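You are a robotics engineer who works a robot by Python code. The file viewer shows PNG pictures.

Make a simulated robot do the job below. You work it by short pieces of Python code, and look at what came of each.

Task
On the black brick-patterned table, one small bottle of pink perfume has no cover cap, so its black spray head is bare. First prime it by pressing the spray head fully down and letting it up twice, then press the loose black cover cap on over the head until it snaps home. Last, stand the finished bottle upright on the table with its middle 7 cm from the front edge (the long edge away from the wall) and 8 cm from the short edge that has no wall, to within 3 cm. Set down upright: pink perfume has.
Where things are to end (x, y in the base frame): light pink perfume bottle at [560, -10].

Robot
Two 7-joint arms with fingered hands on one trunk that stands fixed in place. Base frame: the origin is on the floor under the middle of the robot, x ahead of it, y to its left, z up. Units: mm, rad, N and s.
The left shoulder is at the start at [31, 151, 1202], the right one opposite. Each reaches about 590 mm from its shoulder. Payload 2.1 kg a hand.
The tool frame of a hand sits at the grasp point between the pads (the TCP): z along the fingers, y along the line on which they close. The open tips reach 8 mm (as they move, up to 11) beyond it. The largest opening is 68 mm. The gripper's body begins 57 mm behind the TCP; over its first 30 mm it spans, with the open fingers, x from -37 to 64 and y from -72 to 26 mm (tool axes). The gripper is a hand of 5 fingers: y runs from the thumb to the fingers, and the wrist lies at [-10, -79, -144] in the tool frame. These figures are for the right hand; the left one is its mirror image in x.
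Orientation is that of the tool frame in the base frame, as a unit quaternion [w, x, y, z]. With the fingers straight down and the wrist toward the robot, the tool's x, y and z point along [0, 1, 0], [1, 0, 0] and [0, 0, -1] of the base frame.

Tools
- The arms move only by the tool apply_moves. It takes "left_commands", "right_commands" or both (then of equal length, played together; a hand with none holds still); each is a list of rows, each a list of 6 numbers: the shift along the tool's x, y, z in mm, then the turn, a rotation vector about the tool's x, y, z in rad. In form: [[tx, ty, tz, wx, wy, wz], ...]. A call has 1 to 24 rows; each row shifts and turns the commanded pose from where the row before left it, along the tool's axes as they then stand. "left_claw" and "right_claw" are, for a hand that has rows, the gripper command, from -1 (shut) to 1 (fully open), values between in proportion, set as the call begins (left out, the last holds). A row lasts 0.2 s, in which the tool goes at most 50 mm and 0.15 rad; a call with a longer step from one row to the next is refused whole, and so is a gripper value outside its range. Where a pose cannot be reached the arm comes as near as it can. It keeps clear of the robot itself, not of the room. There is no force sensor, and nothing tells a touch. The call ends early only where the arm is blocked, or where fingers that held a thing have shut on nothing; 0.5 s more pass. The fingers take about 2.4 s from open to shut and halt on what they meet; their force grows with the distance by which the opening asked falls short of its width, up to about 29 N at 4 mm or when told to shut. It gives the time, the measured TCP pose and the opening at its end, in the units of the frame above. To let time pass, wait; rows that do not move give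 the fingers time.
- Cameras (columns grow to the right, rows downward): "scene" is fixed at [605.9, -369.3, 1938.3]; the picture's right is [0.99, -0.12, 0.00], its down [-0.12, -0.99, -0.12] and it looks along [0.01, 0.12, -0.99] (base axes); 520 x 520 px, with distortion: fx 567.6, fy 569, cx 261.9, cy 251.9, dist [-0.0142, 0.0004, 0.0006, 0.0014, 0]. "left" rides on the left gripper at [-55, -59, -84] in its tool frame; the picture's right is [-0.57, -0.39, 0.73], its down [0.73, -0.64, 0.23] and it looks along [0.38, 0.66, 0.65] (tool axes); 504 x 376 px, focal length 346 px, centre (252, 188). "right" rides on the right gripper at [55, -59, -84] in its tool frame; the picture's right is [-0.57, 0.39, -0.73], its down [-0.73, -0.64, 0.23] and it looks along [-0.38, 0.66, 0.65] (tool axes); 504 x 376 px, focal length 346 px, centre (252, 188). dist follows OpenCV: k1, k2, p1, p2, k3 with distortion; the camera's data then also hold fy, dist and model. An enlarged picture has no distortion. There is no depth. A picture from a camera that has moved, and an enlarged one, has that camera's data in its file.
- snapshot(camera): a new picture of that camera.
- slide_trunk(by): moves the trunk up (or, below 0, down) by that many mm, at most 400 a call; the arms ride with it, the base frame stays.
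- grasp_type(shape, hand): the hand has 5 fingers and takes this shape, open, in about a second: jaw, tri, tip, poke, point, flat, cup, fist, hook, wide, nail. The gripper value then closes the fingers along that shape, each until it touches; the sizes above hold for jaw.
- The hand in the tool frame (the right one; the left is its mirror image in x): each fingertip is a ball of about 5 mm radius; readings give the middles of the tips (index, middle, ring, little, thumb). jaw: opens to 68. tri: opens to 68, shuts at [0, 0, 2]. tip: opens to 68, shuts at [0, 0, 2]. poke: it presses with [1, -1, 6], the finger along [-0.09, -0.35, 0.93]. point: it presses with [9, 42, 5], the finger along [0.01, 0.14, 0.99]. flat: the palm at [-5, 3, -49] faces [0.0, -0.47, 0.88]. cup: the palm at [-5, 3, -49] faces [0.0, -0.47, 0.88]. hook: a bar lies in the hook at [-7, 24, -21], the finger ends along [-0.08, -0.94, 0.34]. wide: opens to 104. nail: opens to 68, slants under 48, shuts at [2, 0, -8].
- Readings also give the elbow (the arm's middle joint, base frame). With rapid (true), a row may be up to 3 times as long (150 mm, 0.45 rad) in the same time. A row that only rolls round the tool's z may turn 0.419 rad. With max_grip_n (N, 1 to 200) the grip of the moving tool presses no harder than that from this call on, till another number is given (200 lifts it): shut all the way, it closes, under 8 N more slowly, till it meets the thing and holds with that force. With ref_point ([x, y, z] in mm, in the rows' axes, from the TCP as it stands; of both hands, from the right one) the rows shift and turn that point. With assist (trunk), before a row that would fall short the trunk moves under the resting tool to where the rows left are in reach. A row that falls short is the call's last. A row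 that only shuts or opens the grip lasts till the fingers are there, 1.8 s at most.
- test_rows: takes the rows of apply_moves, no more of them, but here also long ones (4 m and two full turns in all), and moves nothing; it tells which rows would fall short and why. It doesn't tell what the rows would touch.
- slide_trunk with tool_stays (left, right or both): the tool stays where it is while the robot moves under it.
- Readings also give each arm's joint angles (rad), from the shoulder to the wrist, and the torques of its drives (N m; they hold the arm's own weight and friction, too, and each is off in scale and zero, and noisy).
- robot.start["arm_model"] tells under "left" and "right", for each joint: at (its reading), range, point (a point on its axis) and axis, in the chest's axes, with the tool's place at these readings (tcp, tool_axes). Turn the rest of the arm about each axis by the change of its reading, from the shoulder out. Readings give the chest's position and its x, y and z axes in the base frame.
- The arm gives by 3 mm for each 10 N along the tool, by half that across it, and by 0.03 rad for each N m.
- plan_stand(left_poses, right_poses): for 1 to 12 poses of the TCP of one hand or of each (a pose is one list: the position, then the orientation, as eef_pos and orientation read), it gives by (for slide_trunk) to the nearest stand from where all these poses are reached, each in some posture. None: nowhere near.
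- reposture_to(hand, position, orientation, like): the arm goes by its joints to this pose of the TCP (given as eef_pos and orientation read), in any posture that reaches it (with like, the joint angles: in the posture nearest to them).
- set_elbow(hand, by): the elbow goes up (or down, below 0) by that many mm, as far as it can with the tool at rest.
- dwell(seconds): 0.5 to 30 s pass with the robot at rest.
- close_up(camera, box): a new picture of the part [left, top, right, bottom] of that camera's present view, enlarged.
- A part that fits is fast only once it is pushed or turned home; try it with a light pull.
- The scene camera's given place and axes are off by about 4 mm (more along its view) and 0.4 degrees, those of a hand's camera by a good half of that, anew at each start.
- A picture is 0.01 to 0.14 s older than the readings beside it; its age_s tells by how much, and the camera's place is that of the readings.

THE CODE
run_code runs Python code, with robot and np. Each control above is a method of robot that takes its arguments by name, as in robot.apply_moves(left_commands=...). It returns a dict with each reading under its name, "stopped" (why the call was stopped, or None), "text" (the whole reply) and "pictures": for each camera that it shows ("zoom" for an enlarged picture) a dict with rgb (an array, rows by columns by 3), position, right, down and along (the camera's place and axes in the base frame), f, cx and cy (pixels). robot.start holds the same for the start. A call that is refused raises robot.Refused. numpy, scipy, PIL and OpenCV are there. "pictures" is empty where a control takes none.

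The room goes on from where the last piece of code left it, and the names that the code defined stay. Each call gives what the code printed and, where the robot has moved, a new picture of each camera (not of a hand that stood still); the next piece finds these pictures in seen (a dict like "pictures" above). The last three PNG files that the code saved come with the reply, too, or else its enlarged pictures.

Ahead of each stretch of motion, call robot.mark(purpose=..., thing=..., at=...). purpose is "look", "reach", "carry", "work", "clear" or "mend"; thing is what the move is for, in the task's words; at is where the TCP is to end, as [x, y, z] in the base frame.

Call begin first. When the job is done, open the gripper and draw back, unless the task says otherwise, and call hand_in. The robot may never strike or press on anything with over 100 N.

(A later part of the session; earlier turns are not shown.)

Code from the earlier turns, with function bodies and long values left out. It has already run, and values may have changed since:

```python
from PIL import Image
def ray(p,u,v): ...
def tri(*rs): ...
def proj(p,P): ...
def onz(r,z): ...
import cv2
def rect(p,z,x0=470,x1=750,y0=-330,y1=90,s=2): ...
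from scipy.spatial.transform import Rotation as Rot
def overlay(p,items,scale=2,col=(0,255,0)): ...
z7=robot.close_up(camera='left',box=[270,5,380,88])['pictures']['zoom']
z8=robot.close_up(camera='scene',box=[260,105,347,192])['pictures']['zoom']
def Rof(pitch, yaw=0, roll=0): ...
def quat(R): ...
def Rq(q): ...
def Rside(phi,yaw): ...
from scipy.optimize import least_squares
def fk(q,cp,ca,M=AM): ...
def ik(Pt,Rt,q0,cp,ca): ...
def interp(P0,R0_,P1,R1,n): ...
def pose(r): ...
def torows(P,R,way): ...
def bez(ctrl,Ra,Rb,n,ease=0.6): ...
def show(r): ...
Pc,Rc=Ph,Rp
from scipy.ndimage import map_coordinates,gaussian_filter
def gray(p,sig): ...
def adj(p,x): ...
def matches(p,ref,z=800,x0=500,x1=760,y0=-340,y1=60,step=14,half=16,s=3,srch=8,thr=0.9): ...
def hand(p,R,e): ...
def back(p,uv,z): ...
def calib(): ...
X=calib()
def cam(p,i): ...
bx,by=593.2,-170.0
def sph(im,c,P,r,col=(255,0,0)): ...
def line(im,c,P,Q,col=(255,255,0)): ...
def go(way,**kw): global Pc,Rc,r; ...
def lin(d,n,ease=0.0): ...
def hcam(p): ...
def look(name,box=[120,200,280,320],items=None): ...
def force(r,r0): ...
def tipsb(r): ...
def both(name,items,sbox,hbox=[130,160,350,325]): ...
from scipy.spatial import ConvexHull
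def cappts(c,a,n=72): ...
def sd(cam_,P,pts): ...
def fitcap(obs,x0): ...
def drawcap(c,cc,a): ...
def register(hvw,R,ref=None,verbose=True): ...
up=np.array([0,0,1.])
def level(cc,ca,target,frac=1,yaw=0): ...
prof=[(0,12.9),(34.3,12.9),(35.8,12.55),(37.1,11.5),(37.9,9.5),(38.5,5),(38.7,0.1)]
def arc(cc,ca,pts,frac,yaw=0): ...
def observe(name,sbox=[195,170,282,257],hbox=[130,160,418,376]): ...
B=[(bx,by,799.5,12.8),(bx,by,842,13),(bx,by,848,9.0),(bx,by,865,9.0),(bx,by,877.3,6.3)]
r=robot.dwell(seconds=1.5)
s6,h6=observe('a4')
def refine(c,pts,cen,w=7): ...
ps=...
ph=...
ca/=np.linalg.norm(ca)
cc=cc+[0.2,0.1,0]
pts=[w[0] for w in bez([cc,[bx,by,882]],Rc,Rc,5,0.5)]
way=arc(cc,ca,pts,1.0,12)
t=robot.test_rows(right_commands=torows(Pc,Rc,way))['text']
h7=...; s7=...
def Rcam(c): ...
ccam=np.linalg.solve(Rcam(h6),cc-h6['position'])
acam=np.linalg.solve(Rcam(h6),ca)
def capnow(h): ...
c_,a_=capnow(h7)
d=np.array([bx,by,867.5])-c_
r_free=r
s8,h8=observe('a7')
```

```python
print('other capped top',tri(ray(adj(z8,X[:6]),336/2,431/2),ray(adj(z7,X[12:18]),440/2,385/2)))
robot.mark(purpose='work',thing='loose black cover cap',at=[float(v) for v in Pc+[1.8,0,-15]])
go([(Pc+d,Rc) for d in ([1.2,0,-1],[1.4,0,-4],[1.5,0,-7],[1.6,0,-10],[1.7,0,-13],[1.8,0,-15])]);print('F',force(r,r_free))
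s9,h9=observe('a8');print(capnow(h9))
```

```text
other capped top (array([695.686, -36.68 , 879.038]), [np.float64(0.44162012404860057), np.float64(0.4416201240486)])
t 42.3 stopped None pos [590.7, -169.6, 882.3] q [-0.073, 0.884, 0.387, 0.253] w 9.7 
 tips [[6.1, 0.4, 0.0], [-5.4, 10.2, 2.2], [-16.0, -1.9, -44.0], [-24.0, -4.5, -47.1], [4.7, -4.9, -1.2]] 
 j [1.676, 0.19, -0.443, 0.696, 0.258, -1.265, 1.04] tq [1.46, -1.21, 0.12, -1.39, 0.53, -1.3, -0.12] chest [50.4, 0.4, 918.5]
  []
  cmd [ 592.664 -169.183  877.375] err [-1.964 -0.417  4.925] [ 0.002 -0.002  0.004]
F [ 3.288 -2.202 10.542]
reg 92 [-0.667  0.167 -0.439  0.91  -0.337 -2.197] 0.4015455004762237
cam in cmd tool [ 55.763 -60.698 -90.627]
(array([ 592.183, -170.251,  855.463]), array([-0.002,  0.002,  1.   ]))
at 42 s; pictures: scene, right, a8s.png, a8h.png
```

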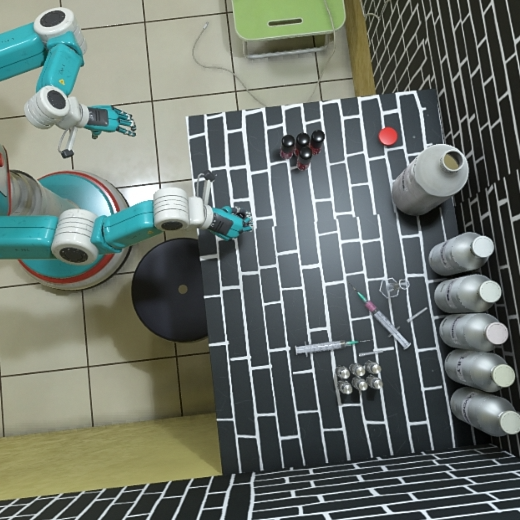

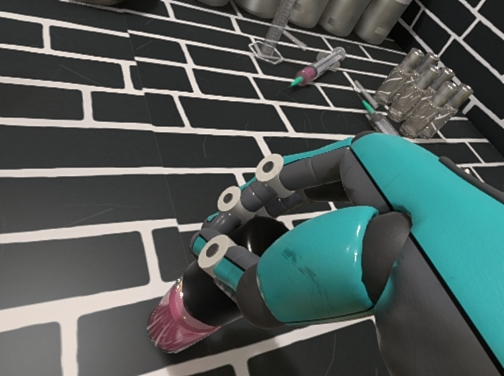

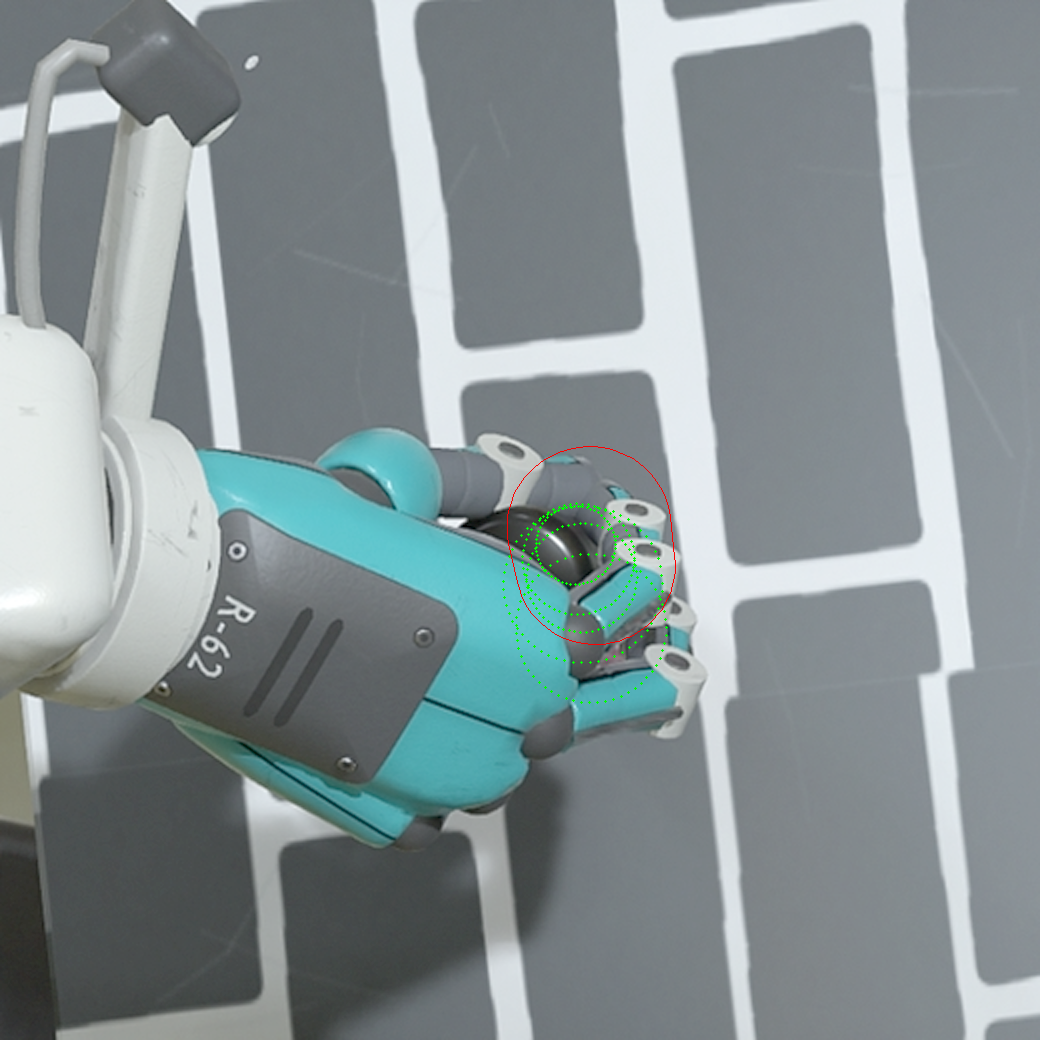

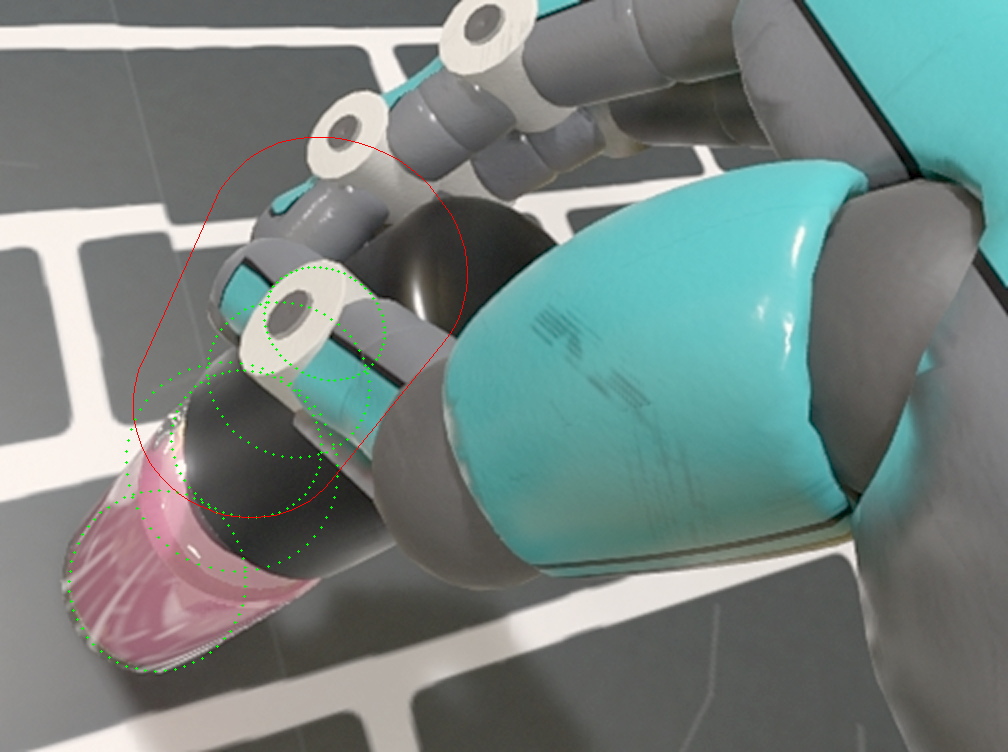

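```python
s10,h10=observe('a9',hbox=[130,180,330,376-46+30])
Image.fromarray(overlay(h10,B[:1])).save('a9h.png');Image.fromarray(cv2.resize(overlay(s10,B[:1])[380:780,380:780],None,fx=2.5,fy=2.5)).save('a9s.png')
lv=robot.snapshot(camera='left')['pictures']['left'];print(proj(lv,[bx,by,850]))
```

```text
reg 95 [-0.679  0.169 -0.465  0.882 -0.436 -2.182] 0.4085524319530443
cam in cmd tool [ 55.744 -60.71  -90.608]
[ 287.445 -317.386]
at 42 s; pictures: a9h.png, a9s.png
```

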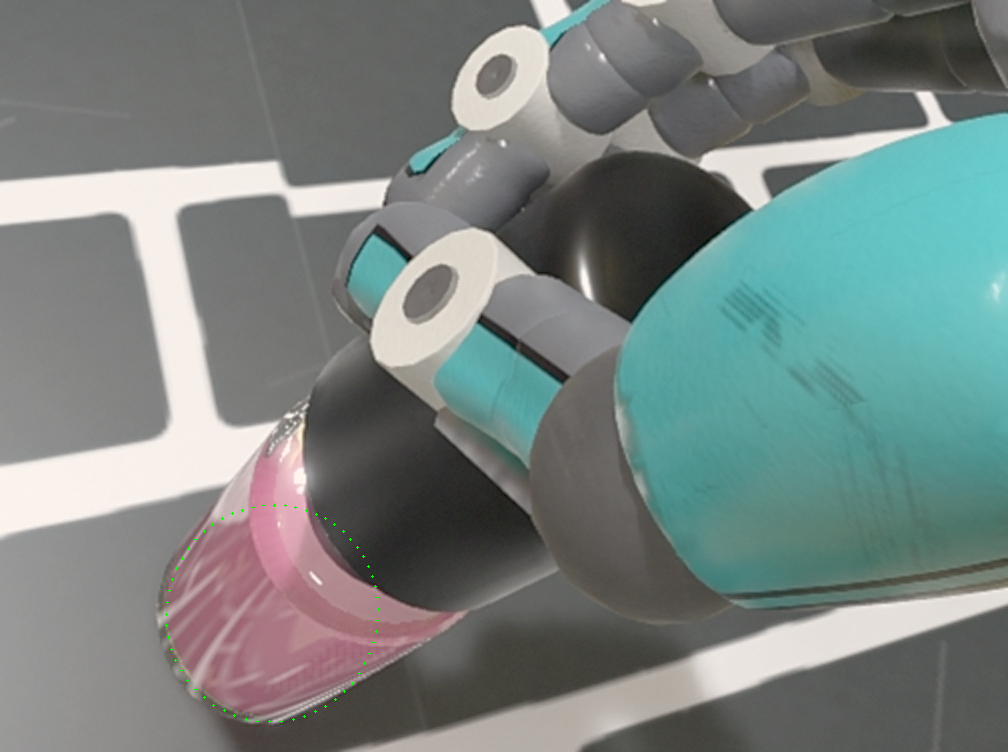

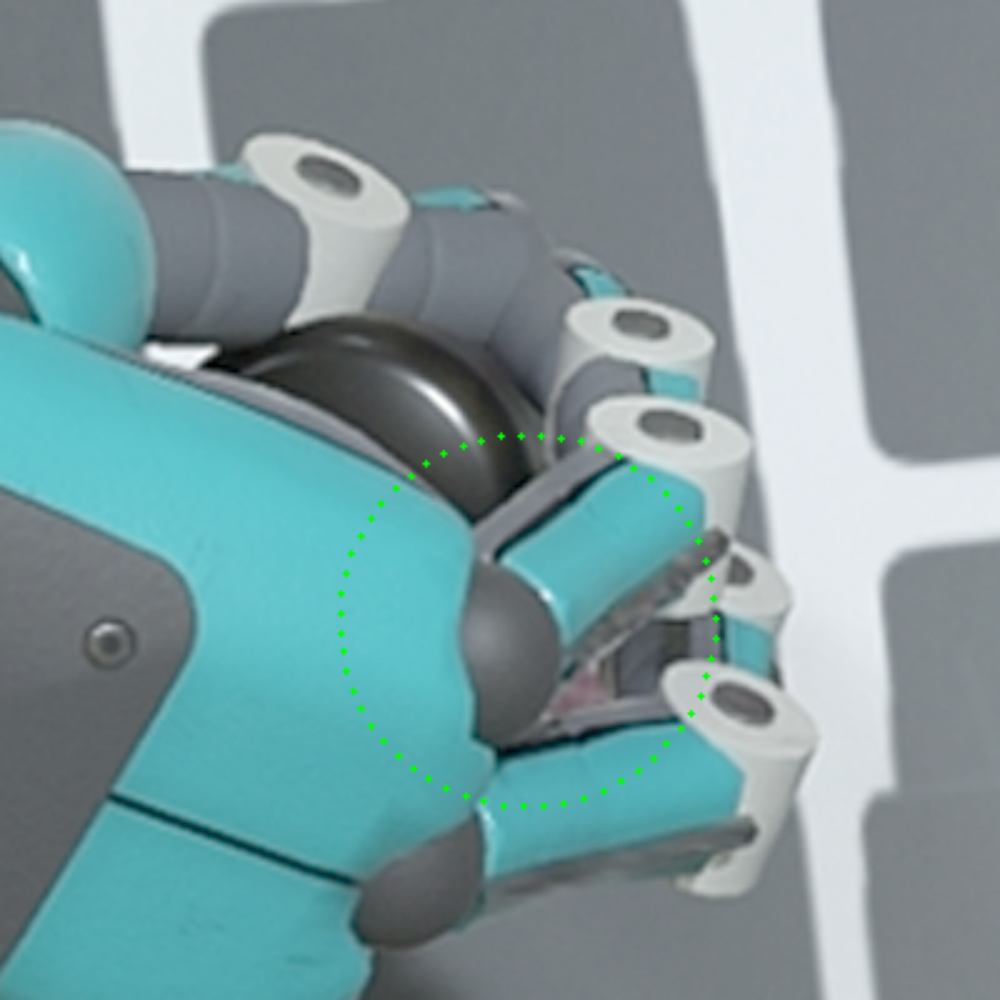

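```python
ph=[(362,337),(325,366),(308,410),(304,460),(317,520),(360,576),(410,603),(455,611),(510,591),(550,570),(600,158),(650,152),(700,167),(740,198)]
ps=[(470,522),(520,506),(555,513)]
c2_,a2_=fitcap([(s10,ps),(h10,ph)],np.array([587,-172,849,-.15,-.05]))
print(c2_,a2_,np.degrees(np.arccos(a2_[2])),'top',c2_+38.7*a2_,'base',c2_-a2_*(c2_[2]-801)/a2_[2])
print(tipsb(r))
for t_ in tipsb(r):
    d=t_-c2_;print(d@a2_,d-(d@a2_)*a2_,np.linalg.norm(d-(d@a2_)*a2_))
# reference: cap on a finished bottle
l7=adj(z7,X[12:18]);s8_=adj(z8,X[:6])
print(fitcap([(s8_,[(257,430),(336,354),(415,432),(280,375),(393,377),(327,573),(280,560),(375,555)]),(l7,[(357,405),(380,340),(440,296),(490,303),(560,362),(630,435),(622,505),(580,550),(535,562),(450,507),(375,452)])],np.array([695,-36,845,0.01,0.01])))
Image.fromarray(drawcap(h10,c2_,a2_)).save('a9h.png');Image.fromarray(cv2.resize(drawcap(s10,c2_,a2_)[380:780,380:780],None,fx=2.5,fy=2.5)).save('a9s.png')
```

```text
res [ 0.41 -0.42 -1.94  0.35  0.82  0.48  0.46  0.72  0.54  0.21  0.2  -0.05
  0.11 -0.5   0.32  0.74  0.76]
[ 587.17  -171.371  857.285] [-0.075 -0.204  0.976] 12.532422883251845 top [ 584.274 -179.253  895.063] base [ 591.485 -159.627  801.   ]
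[[ 594.482 -165.93   885.398]
 [ 595.818 -179.417  878.366]
 [ 562.982 -192.927  912.019]
 [ 555.316 -197.315  910.487]
 [ 589.391 -163.568  885.373]]
25.78827410500922 [ 9.241 10.693  2.94 ] 14.435693169649108
21.571078342714916 [10.262 -3.652  0.025] 10.892829193165495
59.630292565788494 [-19.726  -9.41   -3.476] 22.130409064530966
59.60289156888227 [-27.394 -13.804  -4.98 ] 31.077370937911315
25.663923704644834 [ 4.141 13.03   3.036] 14.005090647824733
res [-0.3  -0.03 -0.21  0.17  0.08 -0.01 -0.02  0.09  0.26  0.35  0.01  0.18
  0.17 -0.49  0.62  0.48 -0.22 -0.2   0.11]
(array([694.906, -37.135, 847.018]), array([0.019, 0.001, 1.   ]))
at 42 s; pictures: a9h.png, a9s.png
```

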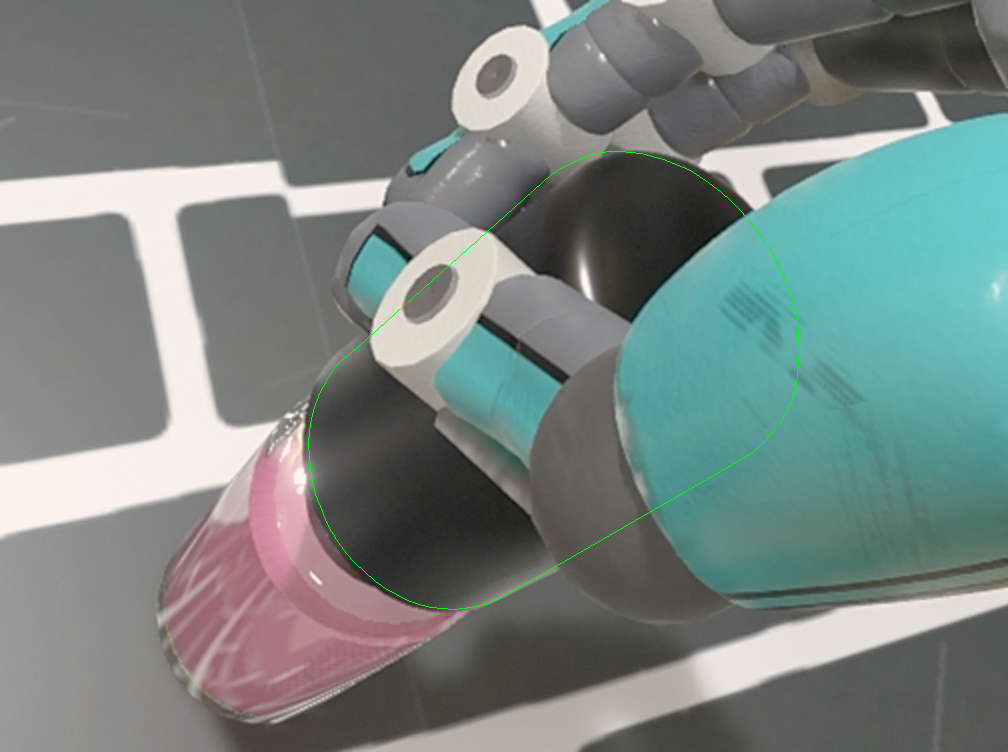

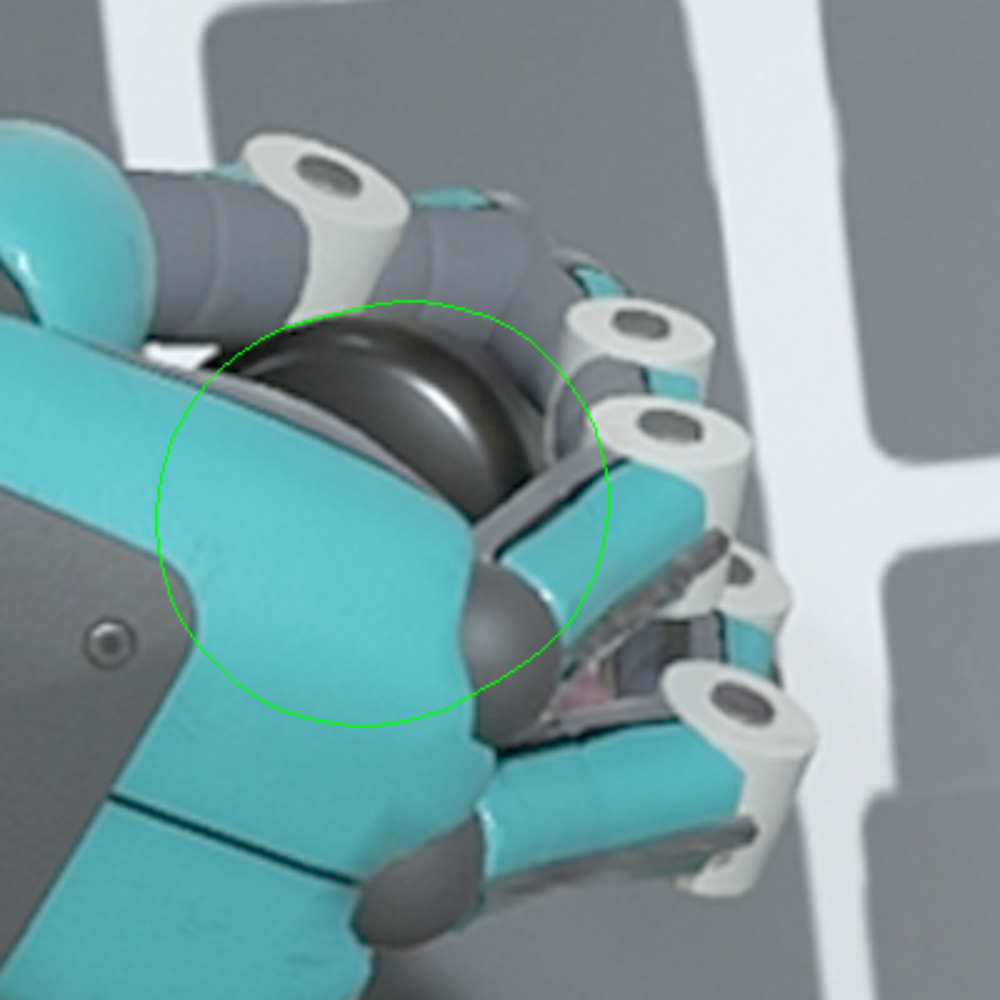

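```python
def revpts(c,a,pf,n=72):
    a=a/np.linalg.norm(a);u=np.cross(a,[0,1,0]);u/=np.linalg.norm(u);v=np.cross(a,u);t=np.linspace(0,2*np.pi,n,endpoint=False)
    return np.vstack([c+a*h+rr*(np.outer(np.cos(t),u)+np.outer(np.sin(t),v)) for h,rr in pf])
def fitrev(obs,x0):
    def f(x):
        a=np.array([x[3],x[4],1.])
        return np.concatenate([sd(c,revpts(x[:3],a,pf),p)/(2*c['f']/((x[:3]-c['position'])@c['along'])) for c,p,pf in obs])
    s=least_squares(lambda y:f(x0+y*[1,1,1,.03,.03]),np.ones(5)*.1,diff_step=None,loss='soft_l1',f_scale=.3);x=x0+s.x*[1,1,1,.03,.03]
    a=np.array([x[3],x[4],1.]);a/=np.linalg.norm(a);print('res',s.fun.round(2));return x[:3],a
ps=np.array([(225,358),(290,325),(350,316),(430,330),(490,375),(525,440)])/2.5+380
c2_,a2_=fitrev([(s10,ps,prof[1:]),(h10,ph,prof)],np.array([585,-172,853,-.15,-.1]))
print(c2_,a2_,np.degrees(np.arccos(a2_[2])),'top',c2_+38.7*a2_)
for t_ in tipsb(r):
    d=t_-c2_;print(d@a2_,d-(d@a2_)*a2_,np.linalg.norm(d-(d@a2_)*a2_))
bprof=[(0,12.0),(1.5,13),(42,13),(45,12.3)]
pb=[(290,412),(245,472),(200,525),(165,575),(159,620),(175,670),(215,708),(270,723),(330,700),(400,655),(455,620)]
def bot(x):
    rv=np.array([x[0],x[1],0]);Q=Rot.from_rotvec(rv).as_matrix();a=Q[:,2];h=np.array([a[0],a[1],0]);h/=np.linalg.norm(h)+1e-9
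    piv=np.array([bx,by,799.3])+12*h;return piv+Q@(-12*h),a
s=least_squares(lambda x:sd(h10,revpts(*bot(x),bprof),pb)/10,[.05,-.1]);bc,ba=bot(s.x);print(s.fun.round(2),bc,ba,np.degrees(np.arccos(ba[2])),'collar top',bc+66*ba,'head top',bc+79*ba)
im=drawcap(h10,c2_,a2_);uv=(proj(h10,revpts(bc,ba,bprof))+.5)*2-.5;cv2.polylines(im,[uv[ConvexHull(uv).vertices].round().astype(np.int32)],True,(255,255,0),1)
Image.fromarray(im).save('a9h.png');Image.fromarray(cv2.resize(drawcap(s10,c2_,a2_)[380:780,380:780],None,fx=2.5,fy=2.5)).save('a9s.png')
```

```text
res [-0.2  -0.08  0.06  0.38  0.18 -0.4  -0.18  0.15 -0.12 -0.05  0.26  0.11
 -0.17 -0.01 -0.01 -0.03 -0.18 -0.04  0.15  0.04]
[ 586.692 -169.954  859.144] [-0.088 -0.256  0.963] 15.69100924922138 top [ 583.269 -179.845  896.402]
23.558243558084694 [ 9.873 10.045  3.574] 14.530979788239986
20.117383996826614 [10.906 -4.322 -0.146] 11.731564788056206
58.87207174483462 [-18.504  -7.926  -3.804] 20.486107687783242
59.19724781274589 [-26.141 -12.231  -5.648] 29.408524043515964
23.380877764419388 [ 4.767 12.361  3.719] 13.760671003460693
[-0.12 -0.48  0.14  0.82  0.9   0.73  0.32  0.12 -0.38 -0.31  0.01] [ 593.129 -169.99   800.613] [-0.108  0.015  0.994] 6.283843635688779 collar top [ 585.976 -168.976  866.217] head top [ 584.567 -168.776  879.139]
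at 42 s; pictures: a9h.png, a9s.png
```

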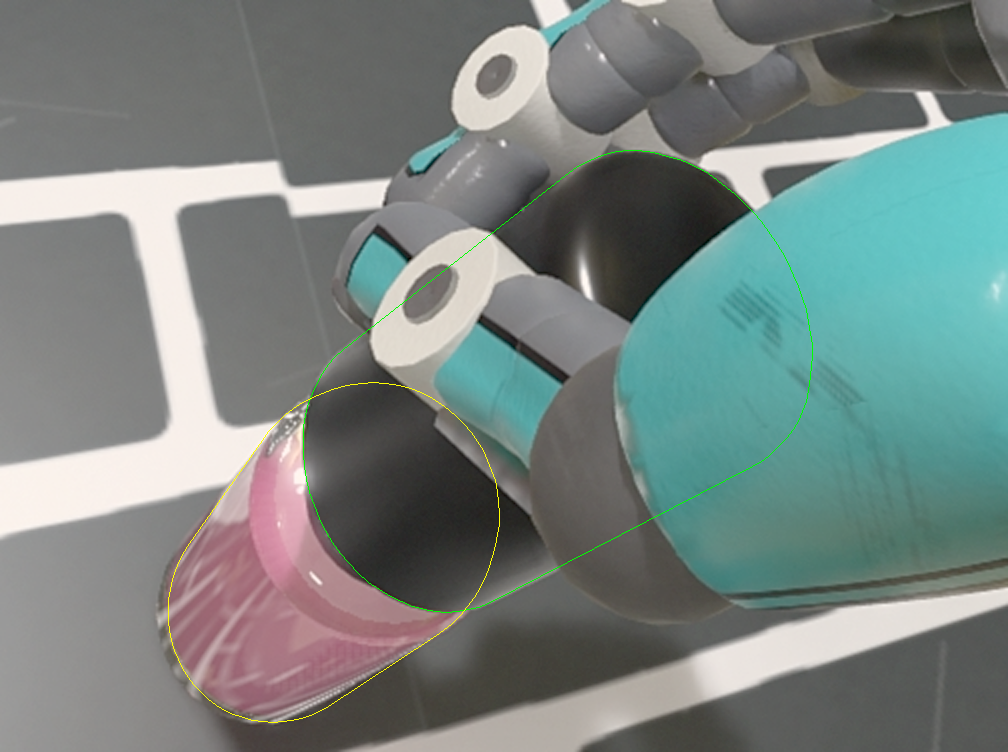

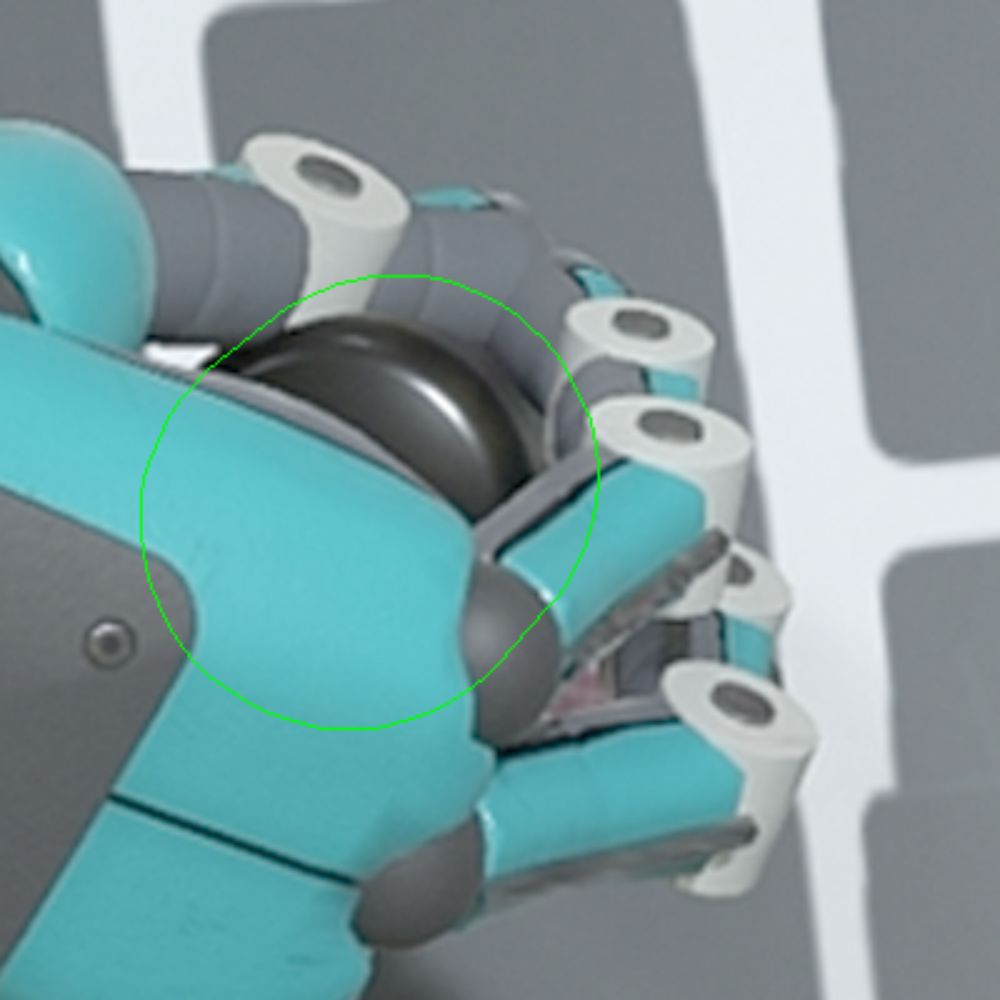

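```python
robot.mark(purpose='mend',thing='loose black cover cap',at=[float(v) for v in Pc+[1.5,0,3.5]])
go([(Pc+d,Rc) for d in ([.7,0,2],[1.5,0,3.5],[1.5,0,3.5],[1.5,0,3.5],[1.5,0,3.5],[1.5,0,3.5])],right_claw=0.25);print('F',force(r,r_free))
s11,h11=observe('b1')
```

```text
t 44.0 stopped None pos [592.9, -167.6, 881.5] q [-0.074, 0.885, 0.386, 0.251] w 40.6 
 tips [[5.9, 25.5, 2.8], [-4.8, 26.3, 2.1], [-15.6, -4.3, -37.3], [-24.4, -5.5, -40.8], [0.7, -27.0, 1.1]] 
 j [1.691, 0.18, -0.443, 0.661, 0.257, -1.253, 1.037] tq [6.24, 0.55, 0.66, 1.85, -0.08, 0.22, 0.05] chest [50.1, -1.1, 918.0]
  []
  cmd [ 594.164 -169.183  880.875] err [-1.264  1.583  0.625] [0.002 0.003 0.002]
F [ 0.285  0.21  -0.265]
reg 93 [-0.542 -0.236 -1.73  -1.525 -1.505 -0.543] 0.3943666144688157
cam in cmd tool [ 55.232 -60.276 -86.172]
at 44 s; pictures: scene, right, b1s.png, b1h.png
```

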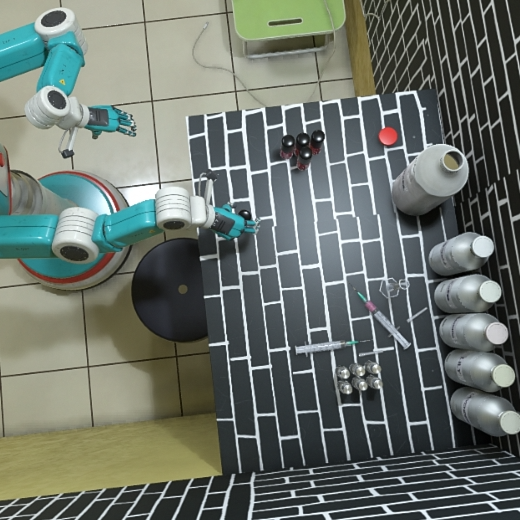

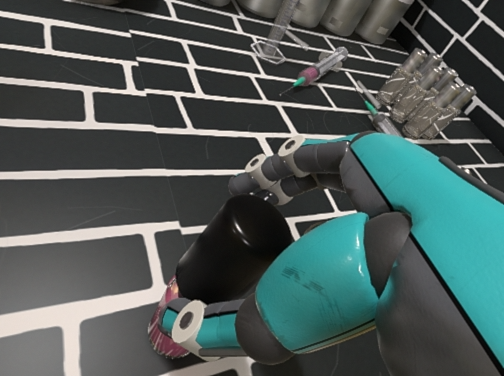

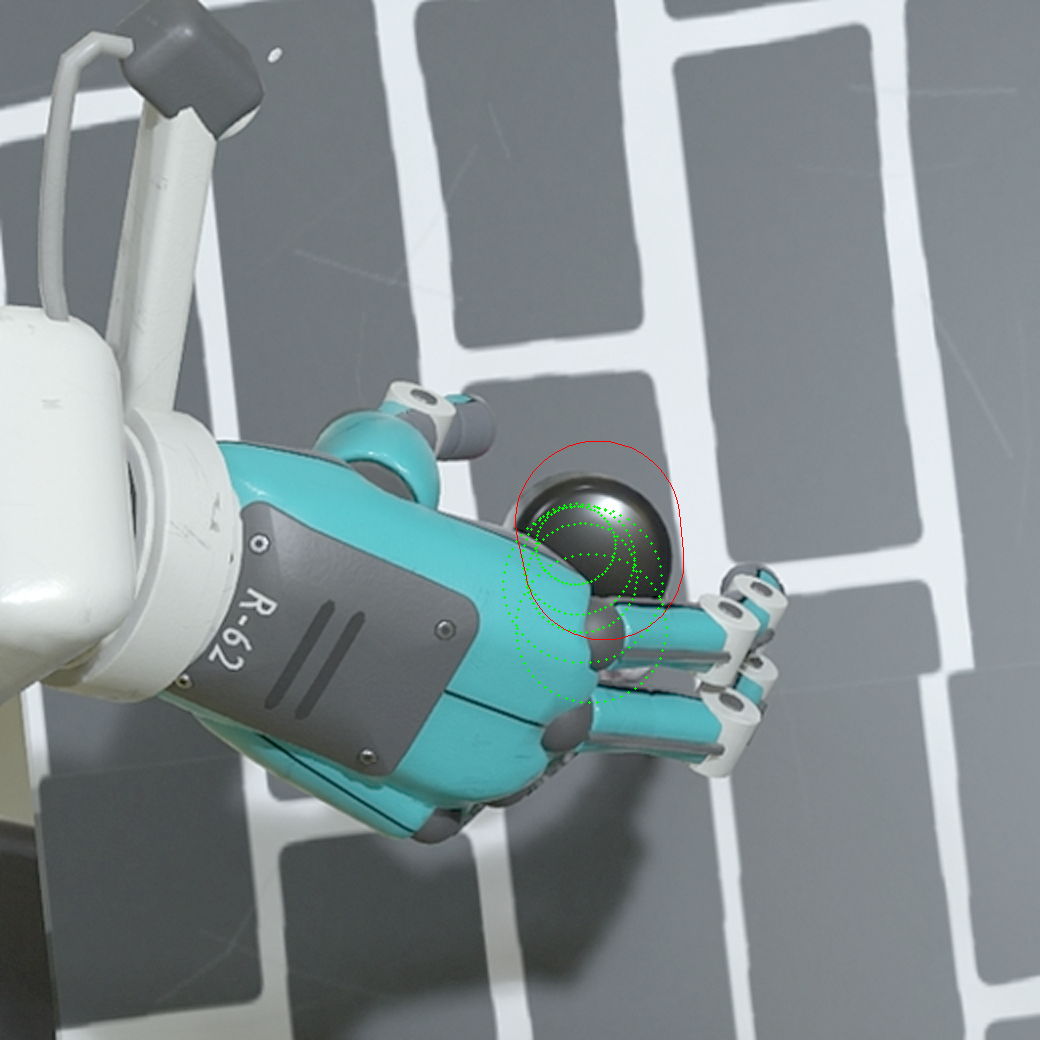

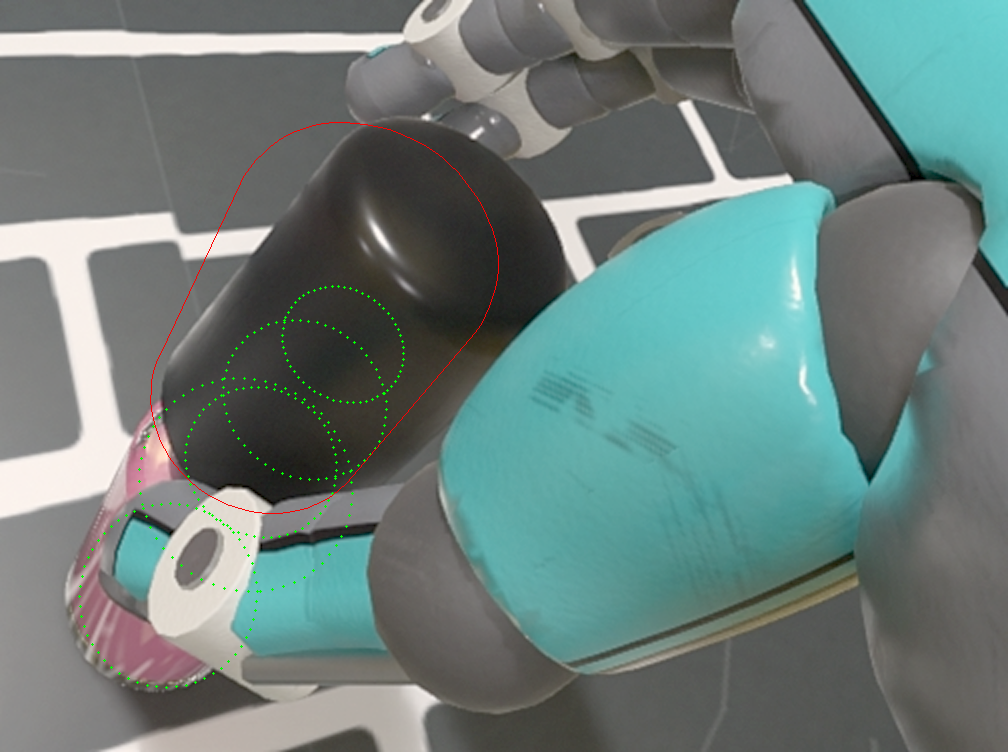

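```python
ph=[(400,118),(355,130),(320,172),(265,238),(215,300),(172,355),(162,400),(168,445),(184,477),(480,143),(520,178),(550,222),(565,270)]
ps=[(520,520),(545,491),(590,476),(630,486),(660,515),(672,555),(668,585)]
c2_,a2_=fitrev([(s11,ps,prof[1:]),(h11,ph,prof)],np.array([593,-170,858,.05,-.2]))
print(c2_,a2_,np.degrees(np.arccos(a2_[2])),'top',c2_+38.7*a2_)
pb=[(150,408),(125,445),(100,502),(75,555),(65,600),(75,645),(110,680),(155,691),(200,683)]
def fitbot(h,pb):
    s=least_squares(lambda x:sd(h,revpts(np.array([x[0],x[1],799.3]),up,bprof),pb)/10,[bx,by],diff_step=1e-5);print(s.fun.round(2));return s.x
print('bottle',fitbot(h11,pb),'grip axis',capnow(h11))
print('check earlier',fitbot(h8,[(135,428),(108,475),(85,530),(63,580),(60,620),(80,662),(120,685),(165,685),(205,660),(250,612)]))
```

```text
res [-0.26 -0.04  0.12  0.12  0.   -0.1  -0.09  0.02  0.06 -0.3  -0.03  0.08
  0.09 -0.28 -0.01  0.12  0.09 -0.02 -0.14  0.02]
[ 592.661 -167.284  860.193] [ 0.083 -0.242  0.967] 14.837244319664011 top [ 595.866 -176.662  897.603]
[ 0.34  0.22 -0.03 -0.09 -0.16 -0.01 -0.04 -0.04  0.44]
bottle [ 593.091 -167.782] grip axis (array([ 594.956, -169.416,  854.687]), array([0.002, 0.002, 1.   ]))
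[ 0.26  0.09 -0.18 -0.16  0.03  0.12 -0.03 -0.01 -0.07  0.17]
check earlier [ 592.956 -169.735]
at 44 s; pictures: none, as the robot has not moved
```

```python
bx,by=593.3,-168.0
B=[(bx,by,799.5,12.8),(bx,by,842,13),(bx,by,848,9.0),(bx,by,865,9.0),(bx,by,877.3,6.3)]
Pn=Pc+[-2.0,1.5,3]
robot.mark(purpose='mend',thing='loose black cover cap',at=[float(v) for v in Pn])
go([(Pn,Rc)]*8,right_claw=-1,max_grip_n=3);print('F',force(r,r_free))
s12,h12=observe('b2');print(capnow(h12))
```

```text
t 46.1 stopped None pos [591.1, -166.1, 884.3] q [-0.074, 0.885, 0.386, 0.251] w 17.8 
 tips [[6.4, 6.0, 3.1], [-6.0, 14.3, 1.5], [-16.3, -4.0, -38.1], [-23.8, -4.6, -41.8], [0.4, -15.3, 0.9]] 
 j [1.688, 0.182, -0.443, 0.688, 0.255, -1.274, 1.042] tq [5.76, 0.22, 0.72, 1.86, -0.09, 0.24, 0.05] chest [50.1, -1.1, 918.0]
  []
  cmd [ 592.164 -167.683  883.875] err [-1.064  1.583  0.425] [0.002 0.003 0.002]
F [-0.393  0.016  0.217]
reg 93 [-0.574  2.05   0.346 -0.931 -0.127 -1.263] 0.395714239558461
cam in cmd tool [ 55.538 -60.067 -86.066]
(array([ 593.293, -167.835,  857.752]), array([0.002, 0.002, 1.   ]))
at 46 s; pictures: scene, right, b2s.png, b2h.png
```

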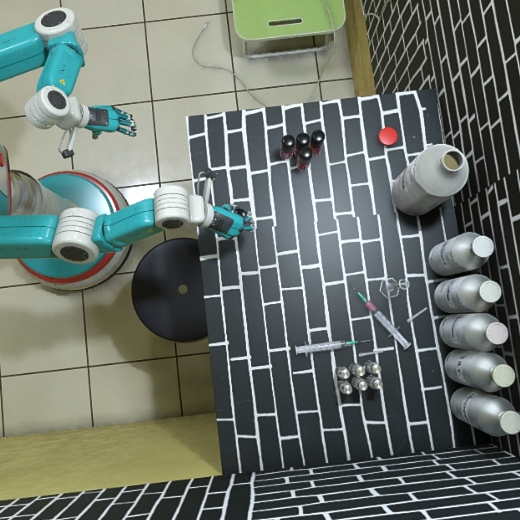

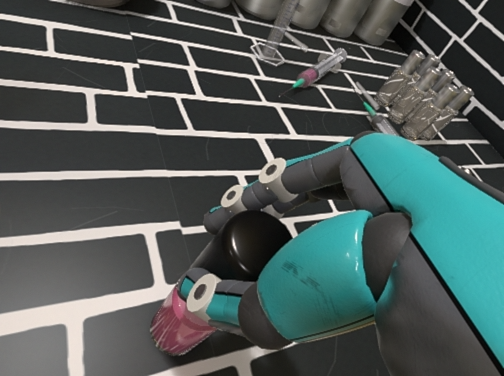

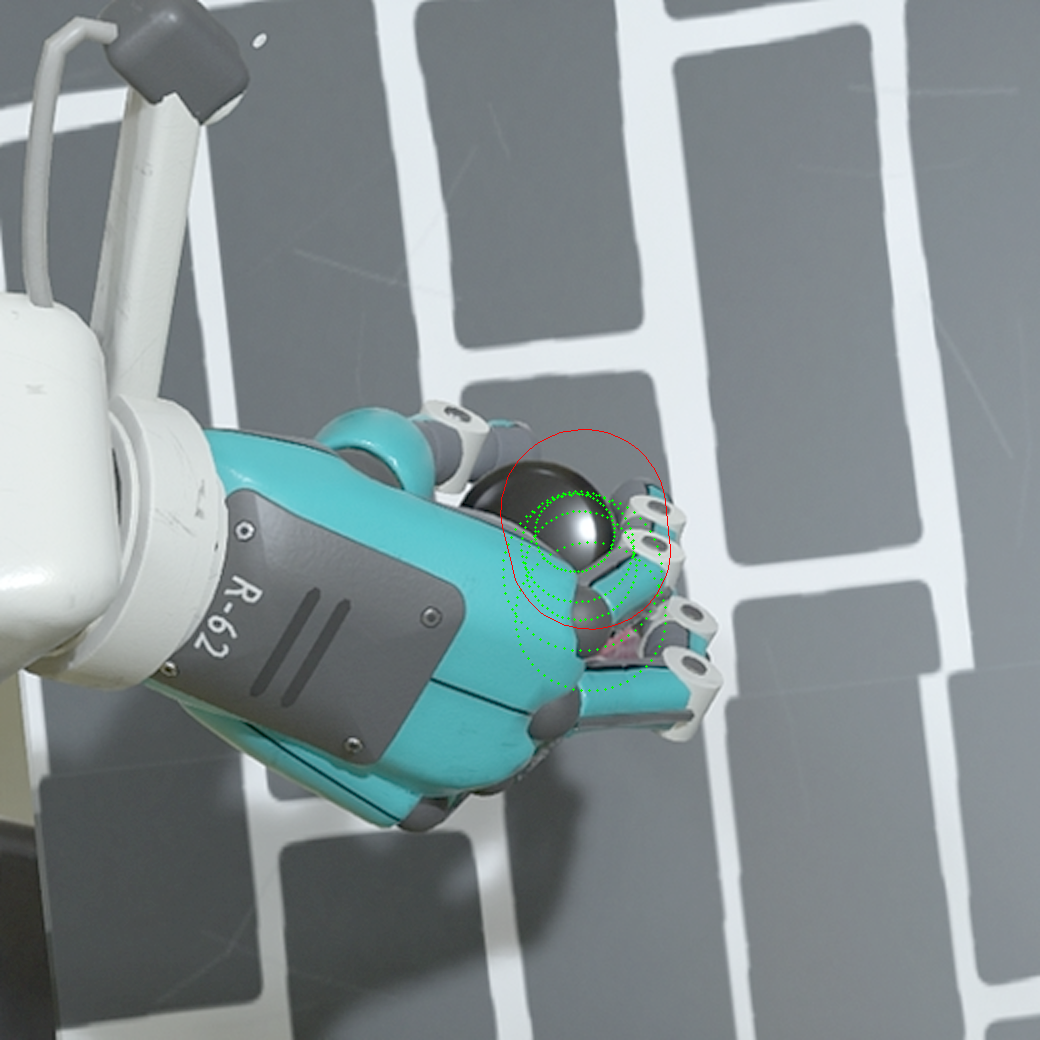

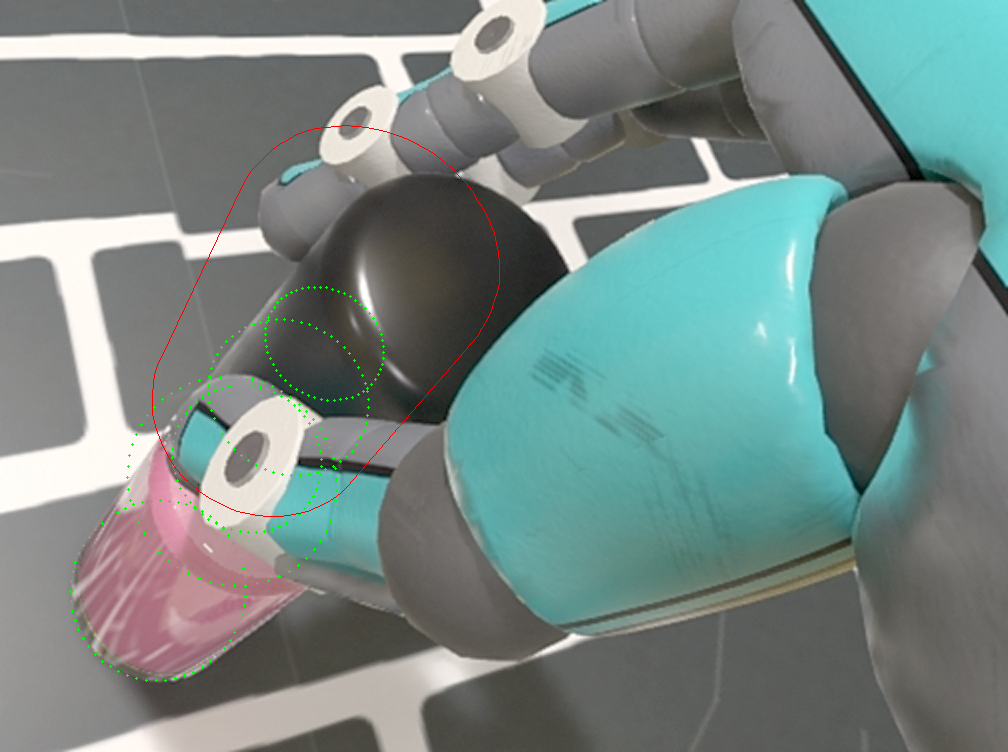

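```python
s13,h13=observe('b3')
print(np.abs(h13['rgb'].astype(int)-h12['rgb']).mean())
ph=[(440,174),(390,181),(350,207),(310,255),(260,315),(212,370),(490,187),(530,215),(560,253),(172,445),(180,478),(270,562)]
ps=[(465,500),(490,474),(535,461),(575,470),(605,497),(618,540)]
c2_,a2_=fitrev([(s12,ps,prof[1:]),(h12,ph,prof)],np.array([589,-168,858,-.05,-.1]))
print(c2_,a2_,np.degrees(np.arccos(a2_[2])),'top',c2_+38.7*a2_)
pb=[(160,440),(130,480),(100,525),(78,565),(72,600),(85,645),(120,675),(165,680),(220,655),(290,603)]
s=least_squares(lambda x:sd(h12,revpts(*bot(x),bprof),pb)/10,[.05,-.1]);bc,ba=bot(s.x);print(s.fun.round(2),bc,ba,np.degrees(np.arccos(ba[2])),'collar top',bc+66*ba,'head top',bc+79*ba)
im=drawcap(h13,c2_,a2_);uv=(proj(h13,revpts(bc,ba,bprof))+.5)*2-.5;cv2.polylines(im,[uv[ConvexHull(uv).vertices].round().astype(np.int32)],True,(255,255,0),1)
Image.fromarray(im).save('b3h.png');Image.fromarray(cv2.resize(drawcap(s13,c2_,a2_)[380:780,380:780],None,fx=2.5,fy=2.5)).save('b3s.png')
```

```text
reg 97 [-0.588  2.05   0.346 -0.915 -0.168 -1.258] 0.39995328645121386
cam in cmd tool [ 55.53  -60.076 -86.072]
3.9168232156928964
res [-0.07  0.07  0.12  0.34  0.39  0.15 -0.15 -0.46 -0.19 -0.23 -0.29 -0.16
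  0.12  0.16  0.    0.66  0.24 -1.36]
[ 586.873 -167.156  862.789] [ 0.007 -0.166  0.986] 9.553546161839547 top [ 587.143 -173.573  900.952]
[-0.14 -0.11 -0.38 -0.25  0.13  0.48  0.43  0.02 -0.09 -0.21] [ 593.267 -168.011  800.213] [-0.072 -0.024  0.997] 4.362863294618618 collar top [ 588.494 -169.569  866.022] head top [ 587.554 -169.876  878.984]
at 46 s; pictures: b3h.png, b3s.png
```

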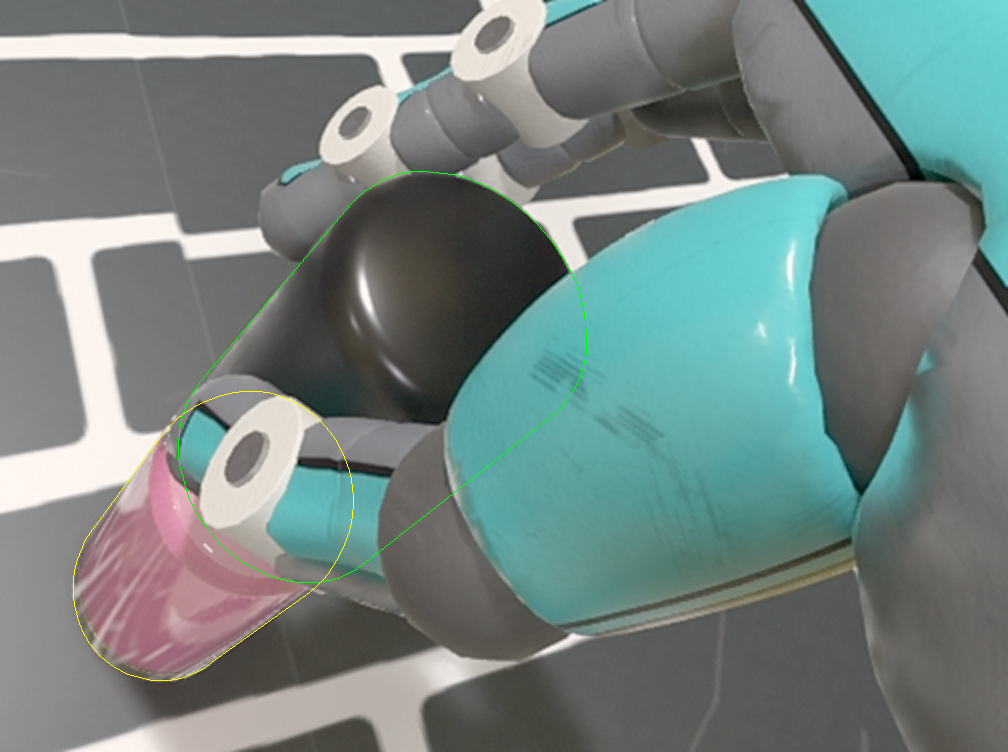

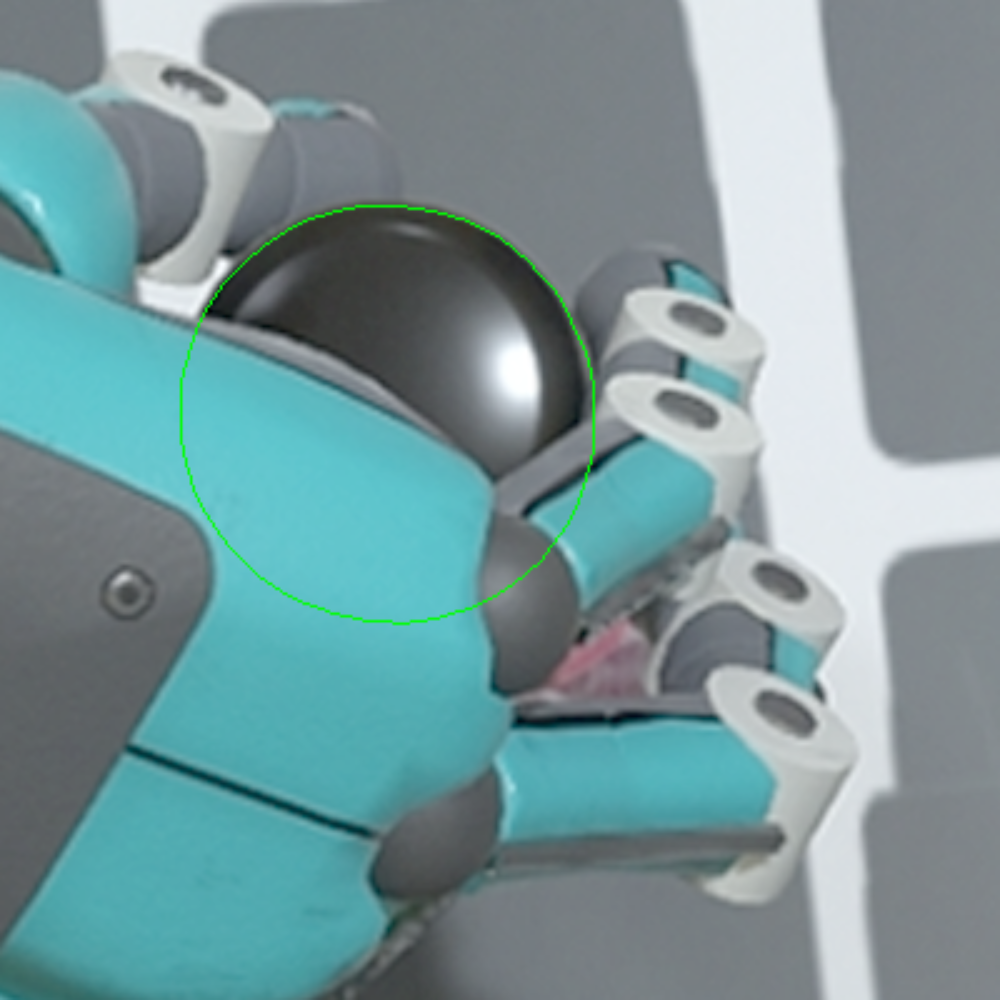

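```python
def fitfix(obs,a,x0):
    f=lambda x:np.concatenate([sd(c,revpts(x0+x,np.array(a),pf),p)/(2*c['f']/((x0-c['position'])@c['along'])) for c,p,pf in obs])
    s=least_squares(f,np.ones(3)*.1);print(s.fun.round(2));return x0+s.x
print(fitfix([(s12,ps,prof[1:]),(h12,ph[:9],prof)],[-.05,-.06,1],np.array([589,-168,858.])))
robot.mark(purpose='mend',thing='loose black cover cap',at=[float(v) for v in Pc+[5.6,2.6,-3]])
go([(Pc+d,Rc) for d in ([2,1,0],[4,2,-.3],[5.5,2.6,-.8],[5.6,2.6,-2],[5.6,2.6,-3])]);print('F',force(r,r_free))
s14,h14=observe('b4');print(capnow(h14))
```

```text
[-0.    0.07  0.    0.16  0.23  0.13 -0.1  -0.34 -0.39 -0.23  0.07  0.55
  0.14  0.1   0.03]
[ 588.877 -170.429  861.635]
t 47.7 stopped None pos [597.7, -164.2, 882.5] q [-0.074, 0.885, 0.386, 0.251] w 13.3 
 tips [[6.3, 3.1, 2.1], [-6.1, 12.5, 2.5], [-15.5, -4.0, -40.0], [-24.8, -5.3, -44.0], [0.1, -13.6, 2.0]] 
 j [1.724, 0.154, -0.447, 0.581, 0.25, -1.211, 1.033] tq [5.74, 0.61, 0.71, 1.87, -0.06, 0.2, 0.09] chest [50.1, -1.1, 918.0]
  []
  cmd [ 597.764 -165.083  880.875] err [-0.064  0.883  1.625] [0.002 0.003 0.002]
F [-0.016  0.102  0.168]
reg 90 [-1.184  1.843  0.17  -2.231 -0.156 -1.581] 0.3752793390203982
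cam in cmd tool [ 55.316 -59.915 -86.558]
(array([ 598.768, -165.69 ,  855.127]), array([0.001, 0.002, 1.   ]))
at 48 s; pictures: scene, right, b4s.png, b4h.png
```

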